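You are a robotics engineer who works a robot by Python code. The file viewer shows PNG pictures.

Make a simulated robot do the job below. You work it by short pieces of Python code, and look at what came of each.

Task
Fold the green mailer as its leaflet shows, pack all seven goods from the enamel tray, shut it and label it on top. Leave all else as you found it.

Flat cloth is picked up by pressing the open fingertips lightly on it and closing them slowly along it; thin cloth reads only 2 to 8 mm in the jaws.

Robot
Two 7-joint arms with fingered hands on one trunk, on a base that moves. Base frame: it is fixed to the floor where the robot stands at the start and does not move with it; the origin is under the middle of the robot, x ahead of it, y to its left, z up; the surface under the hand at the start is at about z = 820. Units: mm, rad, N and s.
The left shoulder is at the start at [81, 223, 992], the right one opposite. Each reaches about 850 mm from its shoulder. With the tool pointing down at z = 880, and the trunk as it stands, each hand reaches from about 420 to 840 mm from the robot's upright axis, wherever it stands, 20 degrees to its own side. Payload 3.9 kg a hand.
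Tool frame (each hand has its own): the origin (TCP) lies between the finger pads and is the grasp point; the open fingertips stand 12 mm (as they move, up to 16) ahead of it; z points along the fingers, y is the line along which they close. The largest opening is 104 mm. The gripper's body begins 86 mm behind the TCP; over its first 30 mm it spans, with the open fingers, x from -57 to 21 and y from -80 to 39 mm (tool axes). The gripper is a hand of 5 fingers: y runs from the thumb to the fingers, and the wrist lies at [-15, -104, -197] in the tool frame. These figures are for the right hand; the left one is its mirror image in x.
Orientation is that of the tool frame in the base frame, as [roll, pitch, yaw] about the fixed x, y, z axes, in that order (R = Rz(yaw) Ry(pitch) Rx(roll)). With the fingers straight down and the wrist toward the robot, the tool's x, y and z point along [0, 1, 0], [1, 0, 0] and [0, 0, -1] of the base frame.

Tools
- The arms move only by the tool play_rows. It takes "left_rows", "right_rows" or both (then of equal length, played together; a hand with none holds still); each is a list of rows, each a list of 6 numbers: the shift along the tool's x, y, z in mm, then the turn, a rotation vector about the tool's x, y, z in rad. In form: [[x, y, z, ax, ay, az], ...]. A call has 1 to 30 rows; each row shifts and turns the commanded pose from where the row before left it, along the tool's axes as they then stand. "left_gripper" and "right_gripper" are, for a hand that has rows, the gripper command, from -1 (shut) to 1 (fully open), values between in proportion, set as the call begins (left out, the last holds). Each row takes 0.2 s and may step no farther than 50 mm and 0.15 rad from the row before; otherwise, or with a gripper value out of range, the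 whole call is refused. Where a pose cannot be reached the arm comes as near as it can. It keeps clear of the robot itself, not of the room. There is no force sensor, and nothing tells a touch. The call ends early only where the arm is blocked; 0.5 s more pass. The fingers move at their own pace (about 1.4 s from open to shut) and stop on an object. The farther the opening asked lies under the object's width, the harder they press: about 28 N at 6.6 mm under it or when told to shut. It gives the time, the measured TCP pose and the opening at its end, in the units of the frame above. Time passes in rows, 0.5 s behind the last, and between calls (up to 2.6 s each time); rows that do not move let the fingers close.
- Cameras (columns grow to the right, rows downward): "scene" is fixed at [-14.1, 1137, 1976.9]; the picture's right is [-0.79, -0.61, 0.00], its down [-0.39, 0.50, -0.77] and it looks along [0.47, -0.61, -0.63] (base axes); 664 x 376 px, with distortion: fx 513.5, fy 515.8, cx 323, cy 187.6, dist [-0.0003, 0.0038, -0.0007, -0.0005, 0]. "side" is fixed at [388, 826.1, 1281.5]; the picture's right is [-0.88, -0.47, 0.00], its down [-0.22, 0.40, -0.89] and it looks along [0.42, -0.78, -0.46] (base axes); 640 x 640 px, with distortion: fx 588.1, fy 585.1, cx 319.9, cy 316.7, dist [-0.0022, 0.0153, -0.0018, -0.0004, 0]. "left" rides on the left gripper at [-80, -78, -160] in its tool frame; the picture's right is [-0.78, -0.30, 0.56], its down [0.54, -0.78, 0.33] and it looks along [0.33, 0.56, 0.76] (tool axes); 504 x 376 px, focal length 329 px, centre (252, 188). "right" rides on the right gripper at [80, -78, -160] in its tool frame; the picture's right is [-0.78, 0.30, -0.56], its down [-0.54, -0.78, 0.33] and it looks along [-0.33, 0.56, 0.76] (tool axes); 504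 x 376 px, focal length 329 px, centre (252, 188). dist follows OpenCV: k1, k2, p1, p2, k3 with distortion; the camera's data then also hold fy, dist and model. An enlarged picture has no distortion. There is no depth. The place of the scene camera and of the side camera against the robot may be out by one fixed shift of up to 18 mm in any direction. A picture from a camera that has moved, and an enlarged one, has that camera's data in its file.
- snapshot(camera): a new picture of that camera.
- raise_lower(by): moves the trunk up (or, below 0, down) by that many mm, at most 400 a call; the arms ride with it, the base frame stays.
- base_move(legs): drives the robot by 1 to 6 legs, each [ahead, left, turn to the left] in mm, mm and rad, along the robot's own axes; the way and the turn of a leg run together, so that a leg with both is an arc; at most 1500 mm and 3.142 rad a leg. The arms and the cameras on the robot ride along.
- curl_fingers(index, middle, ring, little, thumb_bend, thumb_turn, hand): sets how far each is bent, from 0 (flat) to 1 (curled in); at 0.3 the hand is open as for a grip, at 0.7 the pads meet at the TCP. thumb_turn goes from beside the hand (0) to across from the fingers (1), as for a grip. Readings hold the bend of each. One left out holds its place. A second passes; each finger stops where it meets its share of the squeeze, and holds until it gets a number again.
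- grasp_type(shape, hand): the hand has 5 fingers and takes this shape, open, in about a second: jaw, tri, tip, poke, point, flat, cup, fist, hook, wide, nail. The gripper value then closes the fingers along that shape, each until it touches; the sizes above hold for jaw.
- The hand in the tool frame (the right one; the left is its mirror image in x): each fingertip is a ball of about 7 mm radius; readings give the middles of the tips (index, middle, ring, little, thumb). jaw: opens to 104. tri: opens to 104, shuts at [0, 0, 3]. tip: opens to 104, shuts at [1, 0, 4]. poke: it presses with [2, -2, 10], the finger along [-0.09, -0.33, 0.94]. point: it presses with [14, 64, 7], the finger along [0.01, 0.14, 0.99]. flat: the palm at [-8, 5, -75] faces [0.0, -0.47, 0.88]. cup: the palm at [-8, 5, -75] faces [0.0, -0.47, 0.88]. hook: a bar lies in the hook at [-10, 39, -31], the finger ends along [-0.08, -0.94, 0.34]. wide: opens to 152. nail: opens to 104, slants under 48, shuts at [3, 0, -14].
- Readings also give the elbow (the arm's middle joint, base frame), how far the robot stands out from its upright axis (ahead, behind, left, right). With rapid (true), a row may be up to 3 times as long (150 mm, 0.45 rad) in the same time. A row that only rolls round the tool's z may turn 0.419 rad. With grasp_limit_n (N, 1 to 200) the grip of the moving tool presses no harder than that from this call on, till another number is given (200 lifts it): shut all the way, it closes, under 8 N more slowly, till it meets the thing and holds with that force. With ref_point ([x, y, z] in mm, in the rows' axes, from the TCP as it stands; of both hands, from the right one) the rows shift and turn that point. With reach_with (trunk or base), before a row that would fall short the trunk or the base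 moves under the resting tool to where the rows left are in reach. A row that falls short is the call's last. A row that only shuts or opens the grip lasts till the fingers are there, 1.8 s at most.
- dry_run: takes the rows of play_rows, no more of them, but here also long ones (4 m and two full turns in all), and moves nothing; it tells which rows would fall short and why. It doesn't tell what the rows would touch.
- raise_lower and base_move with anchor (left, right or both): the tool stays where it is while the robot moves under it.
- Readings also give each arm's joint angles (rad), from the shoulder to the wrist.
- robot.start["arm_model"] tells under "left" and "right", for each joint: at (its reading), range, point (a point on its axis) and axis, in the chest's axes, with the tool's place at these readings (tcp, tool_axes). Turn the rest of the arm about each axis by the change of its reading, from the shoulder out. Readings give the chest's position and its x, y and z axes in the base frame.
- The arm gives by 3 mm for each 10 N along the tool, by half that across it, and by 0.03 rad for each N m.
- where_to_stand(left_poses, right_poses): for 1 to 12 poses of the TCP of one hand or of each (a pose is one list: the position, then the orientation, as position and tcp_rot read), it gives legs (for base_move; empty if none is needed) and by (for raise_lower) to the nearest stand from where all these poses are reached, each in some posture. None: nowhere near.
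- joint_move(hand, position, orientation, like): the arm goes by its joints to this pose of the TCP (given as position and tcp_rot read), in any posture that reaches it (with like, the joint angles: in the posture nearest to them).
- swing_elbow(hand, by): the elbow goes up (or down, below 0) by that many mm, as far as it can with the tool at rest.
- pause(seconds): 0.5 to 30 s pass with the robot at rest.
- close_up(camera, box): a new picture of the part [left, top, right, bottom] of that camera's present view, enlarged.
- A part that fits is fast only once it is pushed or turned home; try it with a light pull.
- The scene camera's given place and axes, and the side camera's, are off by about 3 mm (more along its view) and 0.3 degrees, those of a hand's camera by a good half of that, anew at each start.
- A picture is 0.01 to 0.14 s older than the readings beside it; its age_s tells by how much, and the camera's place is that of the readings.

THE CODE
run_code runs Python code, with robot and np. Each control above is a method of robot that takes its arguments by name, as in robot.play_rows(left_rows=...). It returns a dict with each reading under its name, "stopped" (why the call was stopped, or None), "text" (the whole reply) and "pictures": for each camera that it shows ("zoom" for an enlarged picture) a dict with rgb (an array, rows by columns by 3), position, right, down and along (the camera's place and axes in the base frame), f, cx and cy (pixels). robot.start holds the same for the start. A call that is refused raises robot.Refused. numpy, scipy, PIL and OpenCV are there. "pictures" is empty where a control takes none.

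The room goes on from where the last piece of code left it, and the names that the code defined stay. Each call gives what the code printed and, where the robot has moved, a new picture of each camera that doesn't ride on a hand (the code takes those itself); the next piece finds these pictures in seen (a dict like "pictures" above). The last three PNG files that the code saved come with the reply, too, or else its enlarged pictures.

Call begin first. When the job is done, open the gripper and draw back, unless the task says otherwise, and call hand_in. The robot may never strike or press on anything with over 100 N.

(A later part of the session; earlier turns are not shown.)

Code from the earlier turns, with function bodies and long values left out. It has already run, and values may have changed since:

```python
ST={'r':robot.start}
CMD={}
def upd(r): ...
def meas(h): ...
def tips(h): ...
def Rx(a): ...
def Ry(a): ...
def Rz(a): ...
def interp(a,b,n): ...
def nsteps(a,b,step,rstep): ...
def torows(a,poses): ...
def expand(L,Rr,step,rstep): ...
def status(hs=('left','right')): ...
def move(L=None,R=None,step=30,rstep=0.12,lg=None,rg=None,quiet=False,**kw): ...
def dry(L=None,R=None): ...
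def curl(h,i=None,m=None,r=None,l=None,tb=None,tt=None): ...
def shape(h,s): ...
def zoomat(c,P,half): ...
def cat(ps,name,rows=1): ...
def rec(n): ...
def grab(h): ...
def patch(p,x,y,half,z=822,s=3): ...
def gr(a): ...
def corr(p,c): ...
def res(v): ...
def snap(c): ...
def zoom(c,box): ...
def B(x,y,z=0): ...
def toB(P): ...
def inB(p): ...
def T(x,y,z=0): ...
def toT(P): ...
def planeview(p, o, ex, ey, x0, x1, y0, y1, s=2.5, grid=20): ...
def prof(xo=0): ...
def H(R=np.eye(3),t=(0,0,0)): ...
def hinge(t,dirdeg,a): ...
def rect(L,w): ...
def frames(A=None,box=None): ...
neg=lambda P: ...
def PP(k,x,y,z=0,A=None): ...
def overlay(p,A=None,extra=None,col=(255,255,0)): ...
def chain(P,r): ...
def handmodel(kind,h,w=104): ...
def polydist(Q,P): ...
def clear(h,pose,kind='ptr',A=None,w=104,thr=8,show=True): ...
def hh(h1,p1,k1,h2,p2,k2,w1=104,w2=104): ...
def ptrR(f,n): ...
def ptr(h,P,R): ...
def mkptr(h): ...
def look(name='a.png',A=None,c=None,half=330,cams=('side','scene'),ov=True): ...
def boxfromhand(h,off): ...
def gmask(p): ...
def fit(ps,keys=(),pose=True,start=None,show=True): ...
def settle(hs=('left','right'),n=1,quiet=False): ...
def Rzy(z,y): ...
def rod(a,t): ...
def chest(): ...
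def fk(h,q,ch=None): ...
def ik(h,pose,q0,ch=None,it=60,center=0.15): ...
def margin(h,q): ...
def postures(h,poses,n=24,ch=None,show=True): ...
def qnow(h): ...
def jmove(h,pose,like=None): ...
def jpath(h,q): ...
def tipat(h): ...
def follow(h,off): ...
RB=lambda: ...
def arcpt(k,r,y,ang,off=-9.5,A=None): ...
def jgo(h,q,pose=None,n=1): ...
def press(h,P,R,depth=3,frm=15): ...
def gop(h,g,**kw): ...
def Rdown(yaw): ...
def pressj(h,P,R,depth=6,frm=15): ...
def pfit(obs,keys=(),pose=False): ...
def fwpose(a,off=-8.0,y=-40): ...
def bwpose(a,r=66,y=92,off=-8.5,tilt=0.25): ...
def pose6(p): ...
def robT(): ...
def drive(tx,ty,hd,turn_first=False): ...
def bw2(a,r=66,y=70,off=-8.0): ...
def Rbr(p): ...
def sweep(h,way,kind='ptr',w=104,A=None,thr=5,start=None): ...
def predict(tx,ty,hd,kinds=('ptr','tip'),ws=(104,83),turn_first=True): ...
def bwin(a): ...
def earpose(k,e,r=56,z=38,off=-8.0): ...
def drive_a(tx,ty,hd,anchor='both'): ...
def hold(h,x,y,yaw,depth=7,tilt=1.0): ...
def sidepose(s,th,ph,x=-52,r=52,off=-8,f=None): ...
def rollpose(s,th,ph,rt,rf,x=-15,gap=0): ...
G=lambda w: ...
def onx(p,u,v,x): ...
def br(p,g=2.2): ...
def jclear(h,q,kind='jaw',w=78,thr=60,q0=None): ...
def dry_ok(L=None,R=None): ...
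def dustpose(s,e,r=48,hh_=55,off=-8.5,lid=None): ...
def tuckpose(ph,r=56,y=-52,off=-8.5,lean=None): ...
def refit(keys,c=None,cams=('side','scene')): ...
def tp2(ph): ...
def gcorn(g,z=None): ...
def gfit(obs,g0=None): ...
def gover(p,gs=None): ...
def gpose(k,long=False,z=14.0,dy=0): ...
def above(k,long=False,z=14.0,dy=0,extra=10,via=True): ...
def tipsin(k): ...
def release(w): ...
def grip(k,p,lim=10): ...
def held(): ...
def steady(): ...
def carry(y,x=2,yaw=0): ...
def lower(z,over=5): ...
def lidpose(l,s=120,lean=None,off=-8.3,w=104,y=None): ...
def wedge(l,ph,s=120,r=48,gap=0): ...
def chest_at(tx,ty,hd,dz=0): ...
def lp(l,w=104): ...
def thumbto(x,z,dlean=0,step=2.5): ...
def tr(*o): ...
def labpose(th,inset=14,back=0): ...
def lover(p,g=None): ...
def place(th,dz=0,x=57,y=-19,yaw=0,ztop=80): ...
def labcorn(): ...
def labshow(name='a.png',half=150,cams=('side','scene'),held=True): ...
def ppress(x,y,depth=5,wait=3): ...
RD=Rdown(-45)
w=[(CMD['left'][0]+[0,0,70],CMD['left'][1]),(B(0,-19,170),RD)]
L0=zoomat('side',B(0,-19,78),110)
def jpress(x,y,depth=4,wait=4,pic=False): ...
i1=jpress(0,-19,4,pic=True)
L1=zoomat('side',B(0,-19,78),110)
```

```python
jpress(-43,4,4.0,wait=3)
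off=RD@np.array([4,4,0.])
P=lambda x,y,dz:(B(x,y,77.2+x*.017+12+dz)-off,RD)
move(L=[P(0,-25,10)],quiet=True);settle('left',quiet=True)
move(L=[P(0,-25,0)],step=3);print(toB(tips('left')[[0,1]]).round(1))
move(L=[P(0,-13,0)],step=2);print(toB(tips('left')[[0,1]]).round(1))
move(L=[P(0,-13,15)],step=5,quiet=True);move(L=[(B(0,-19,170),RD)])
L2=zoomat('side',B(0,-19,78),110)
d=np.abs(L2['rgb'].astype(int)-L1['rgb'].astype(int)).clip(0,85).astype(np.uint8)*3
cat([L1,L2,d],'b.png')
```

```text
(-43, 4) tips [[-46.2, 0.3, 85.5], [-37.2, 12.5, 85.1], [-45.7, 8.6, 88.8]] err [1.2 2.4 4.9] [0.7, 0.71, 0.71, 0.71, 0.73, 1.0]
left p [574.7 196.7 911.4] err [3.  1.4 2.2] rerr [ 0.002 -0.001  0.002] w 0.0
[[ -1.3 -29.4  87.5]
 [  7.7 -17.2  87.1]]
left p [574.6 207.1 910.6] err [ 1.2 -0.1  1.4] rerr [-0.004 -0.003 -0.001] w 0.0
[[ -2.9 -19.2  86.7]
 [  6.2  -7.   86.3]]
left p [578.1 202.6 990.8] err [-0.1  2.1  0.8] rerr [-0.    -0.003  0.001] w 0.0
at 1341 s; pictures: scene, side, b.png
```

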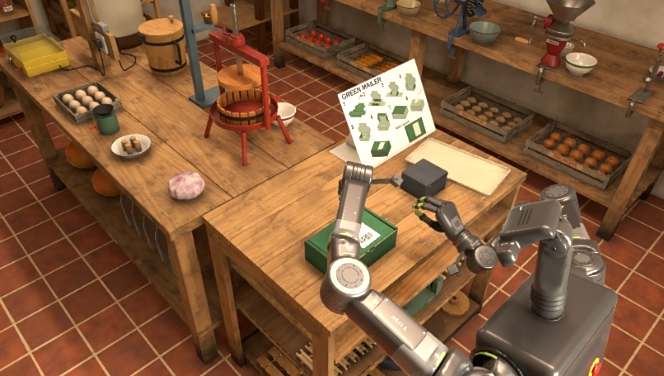

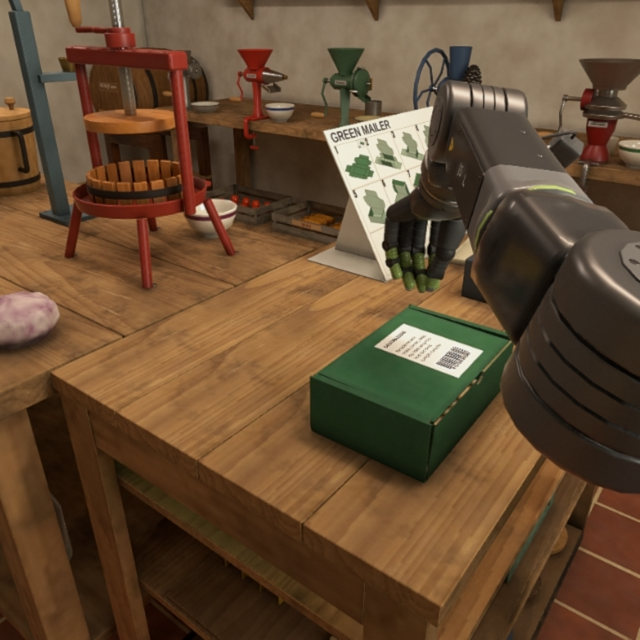

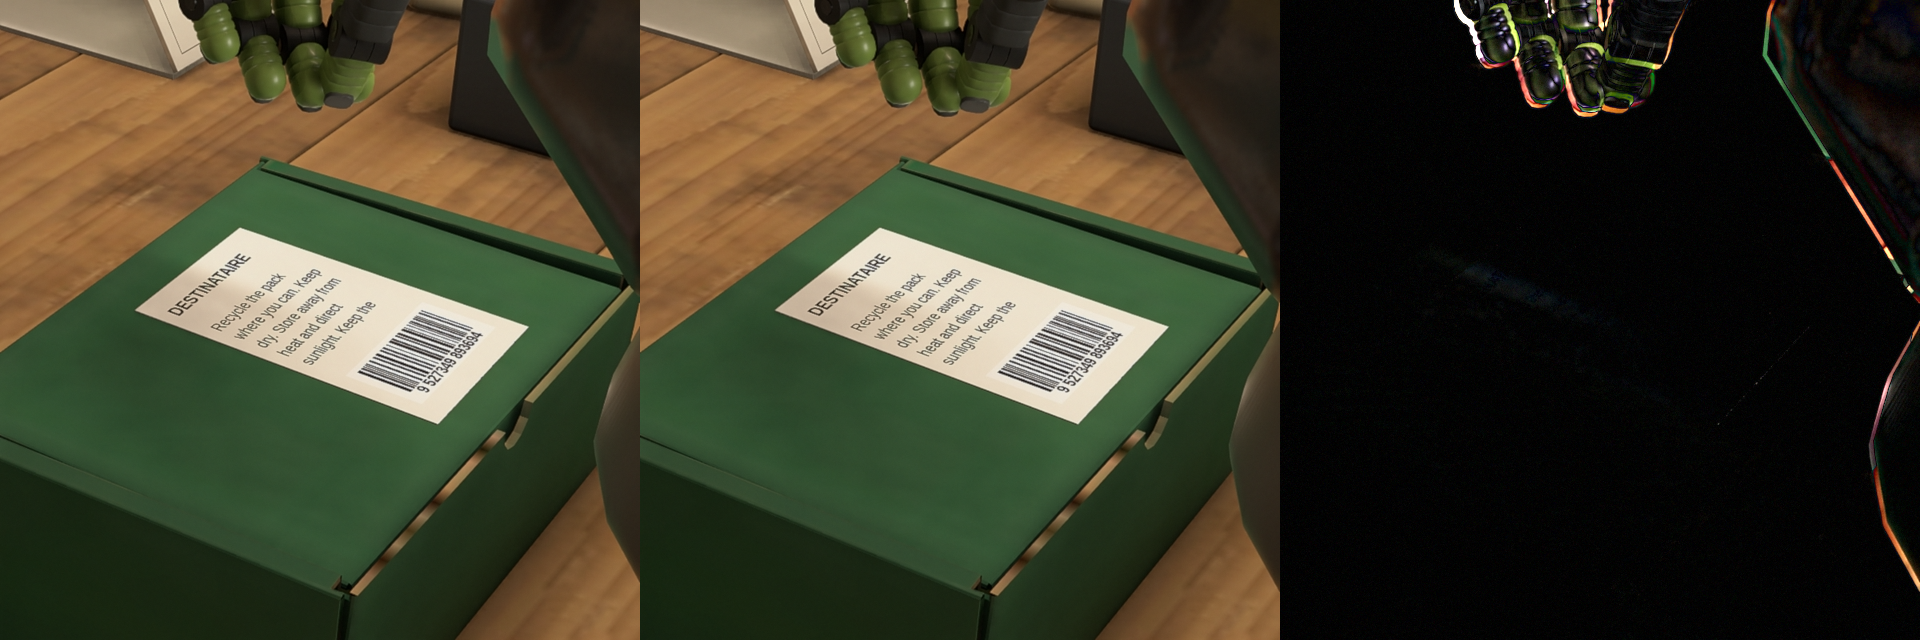

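```python
move(L=[P(0,-25,10)],quiet=True);settle('left',quiet=True)
move(L=[P(0,-25,-2)],step=3);print(toB(tips('left')[[0,1]]).round(1))
move(L=[P(0,-15,-2)],step=2);print(toB(tips('left')[[0,1]]).round(1))
move(L=[P(0,-15,15)],step=4,quiet=True);move(L=[(B(0,-19,170),RD)])
L3=zoomat('side',B(0,-19,78),110)
d=np.abs(L3['rgb'].astype(int)-L1['rgb'].astype(int)).clip(0,85).astype(np.uint8)*3
cat([L1,L3,d],'b.png')
```

```text
left p [570.4 195.3 911. ] err [-1.3 -0.   3.8] rerr [-0.003 -0.006  0.002] w 0.0
[[ -5.4 -31.4  87.1]
 [  3.7 -19.2  86.8]]
left p [572.7 204.  911.5] err [-0.4 -1.2  4.3] rerr [-0.006 -0.003 -0.002] w 0.0
[[ -4.3 -22.5  87.6]
 [  4.8 -10.4  87.2]]
left p [575.8 199.7 990.9] err [-2.4 -0.8  0.9] rerr [ 0.001 -0.003  0.001] w 0.0
at 1347 s; pictures: scene, side, b.png
```

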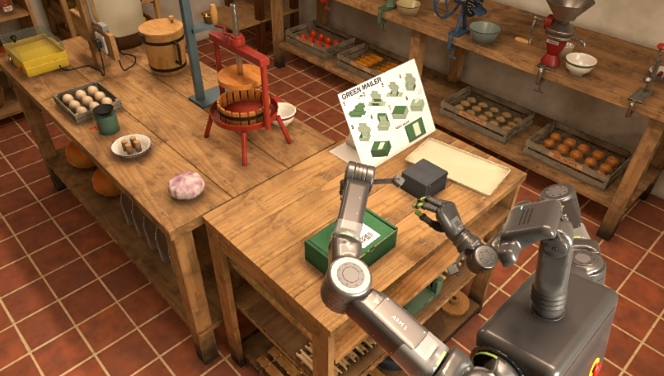

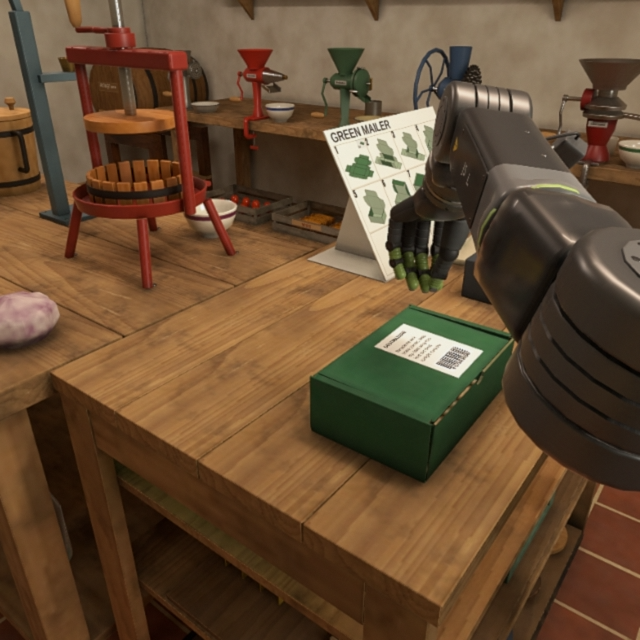

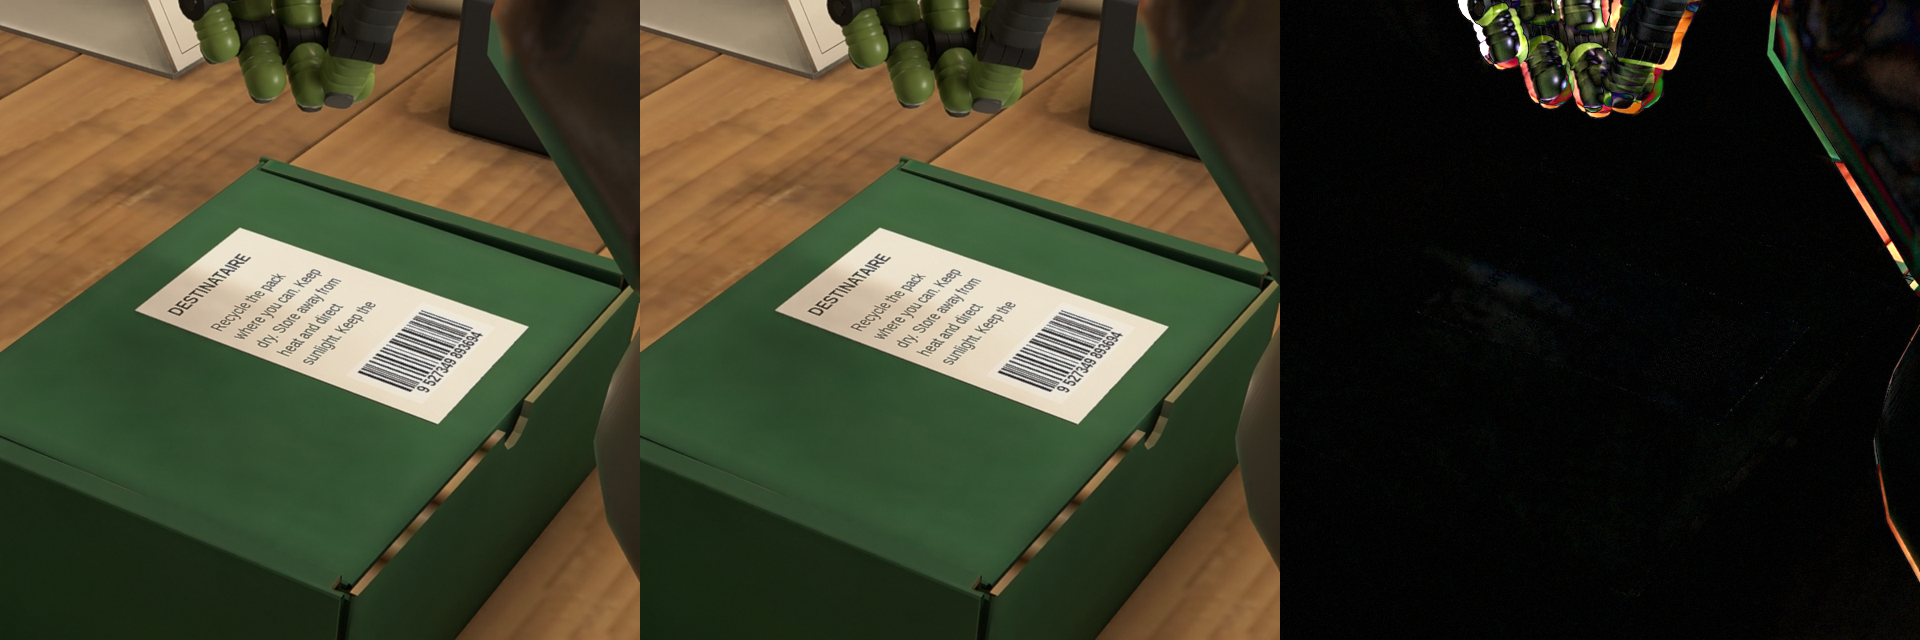

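```python
wl=[(B(-20,60,220),RD),(T(-20,280,190),Rdown(-52)),(T(-50,400,110),Rdown(-52))]
pr,Rr=CMD['right']
wr=[(pr+RB()@np.array([0,-60,70]),Rr)]
sweep('left',wl,'jaw',104,thr=30); sweep('right',wr,'jaw',104,thr=30)
if dry_ok(L=wl): move(L=wl,lg=1,grasp_limit_n=200)
if dry_ok(R=wr):
    move(R=wr,grasp_limit_n=200); shape('right','jaw'); gop('right',1)
upd(robot.pause(seconds=10))
status(); print(toT(meas('left')[0]).round(), toT(meas('right')[0]).round())
f1=zoomat('side',B(0,0,45),170); f2=zoomat('scene',B(0,0,45),140)
cat([f1,f2],'a.png')
s0=robot.start['pictures']
cat([s0['scene'],snap('scene')],'b.png')
cat([s0['side'],snap('side')],'c.png')
```

```text
sweep left {}
sweep right {}
left p [474.9 882.6 925.7] err [ 1.3 -0.9 -4.3] rerr [-0.006  0.002 -0.002] w 97.7
right p [ 436.7   28.3 1050.6] err [-1.3 -0.3 -0.5] rerr [-0.001  0.004  0.009] w 8.2
left p [474.8 883.1 926. ] err [ 1.2 -0.4 -4. ] rerr [-0.006  0.003 -0.002] w 97.7
right p [ 437.3   27.8 1049.9] err [-0.7 -0.8 -1.2] rerr [-0.002  0.003  0.005] w 97.4
[-49. 400. 106.] [  49. -451.  230.]
at 1369 s; pictures: scene, side, a.png, b.png, c.png
```

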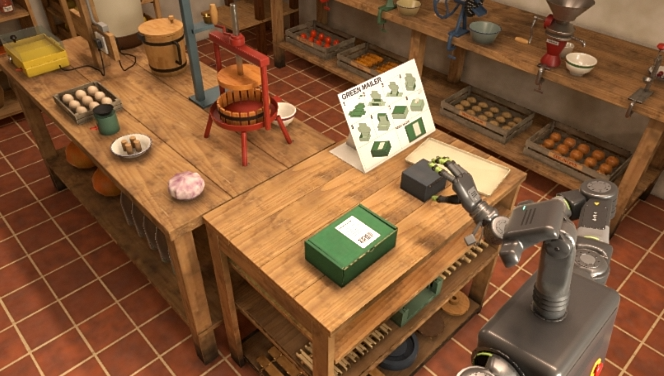

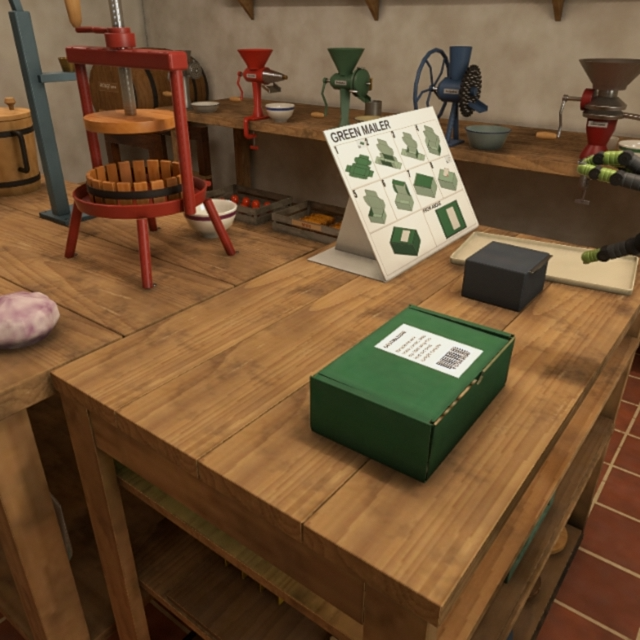

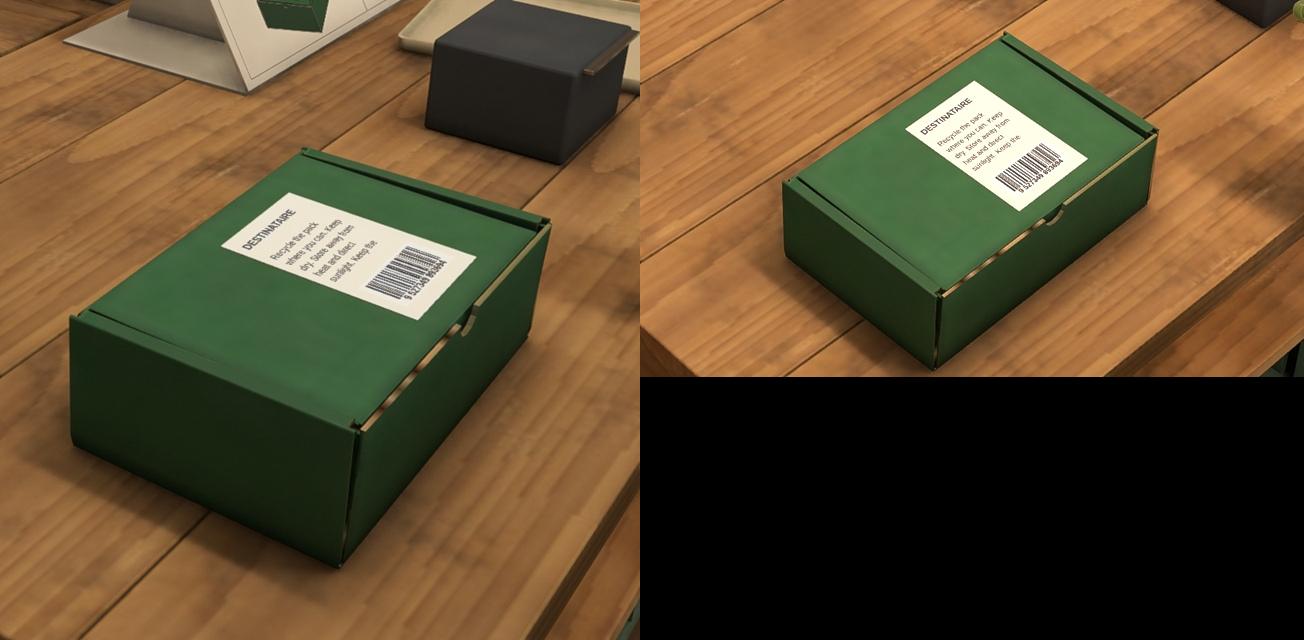

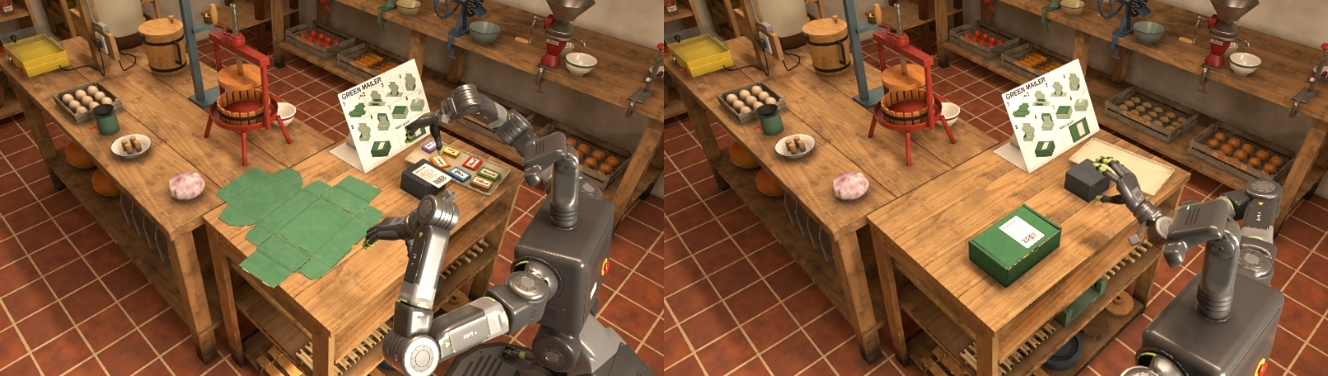

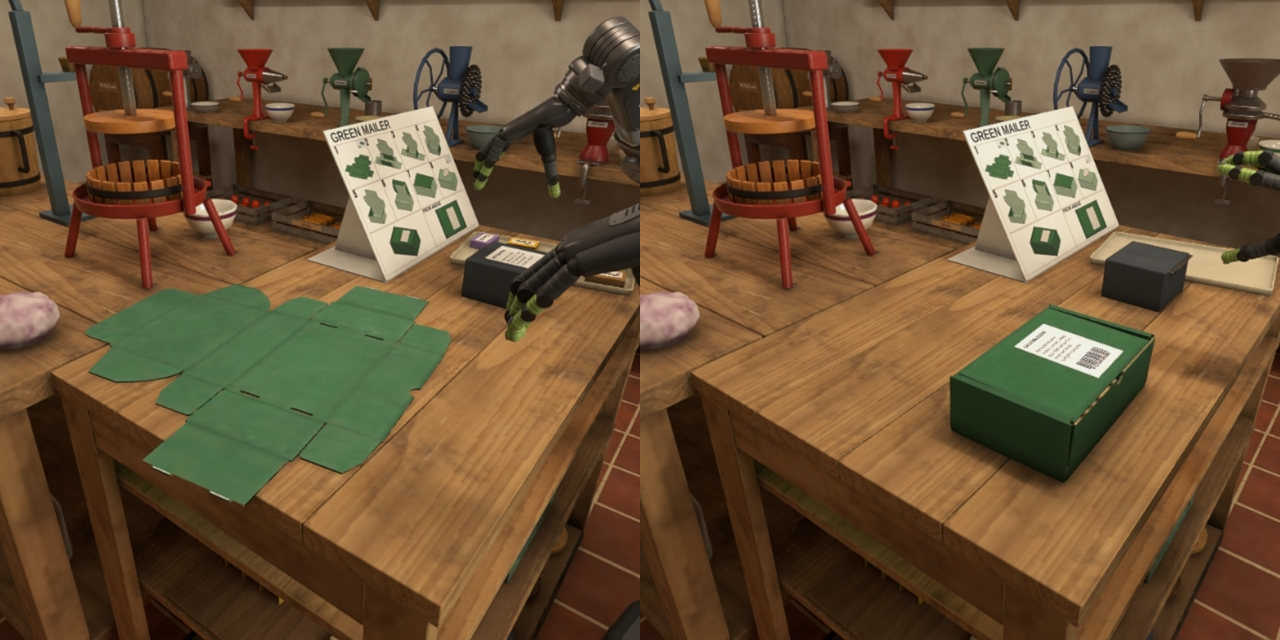

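Request:
hand_in()

```text
Handed in.
```

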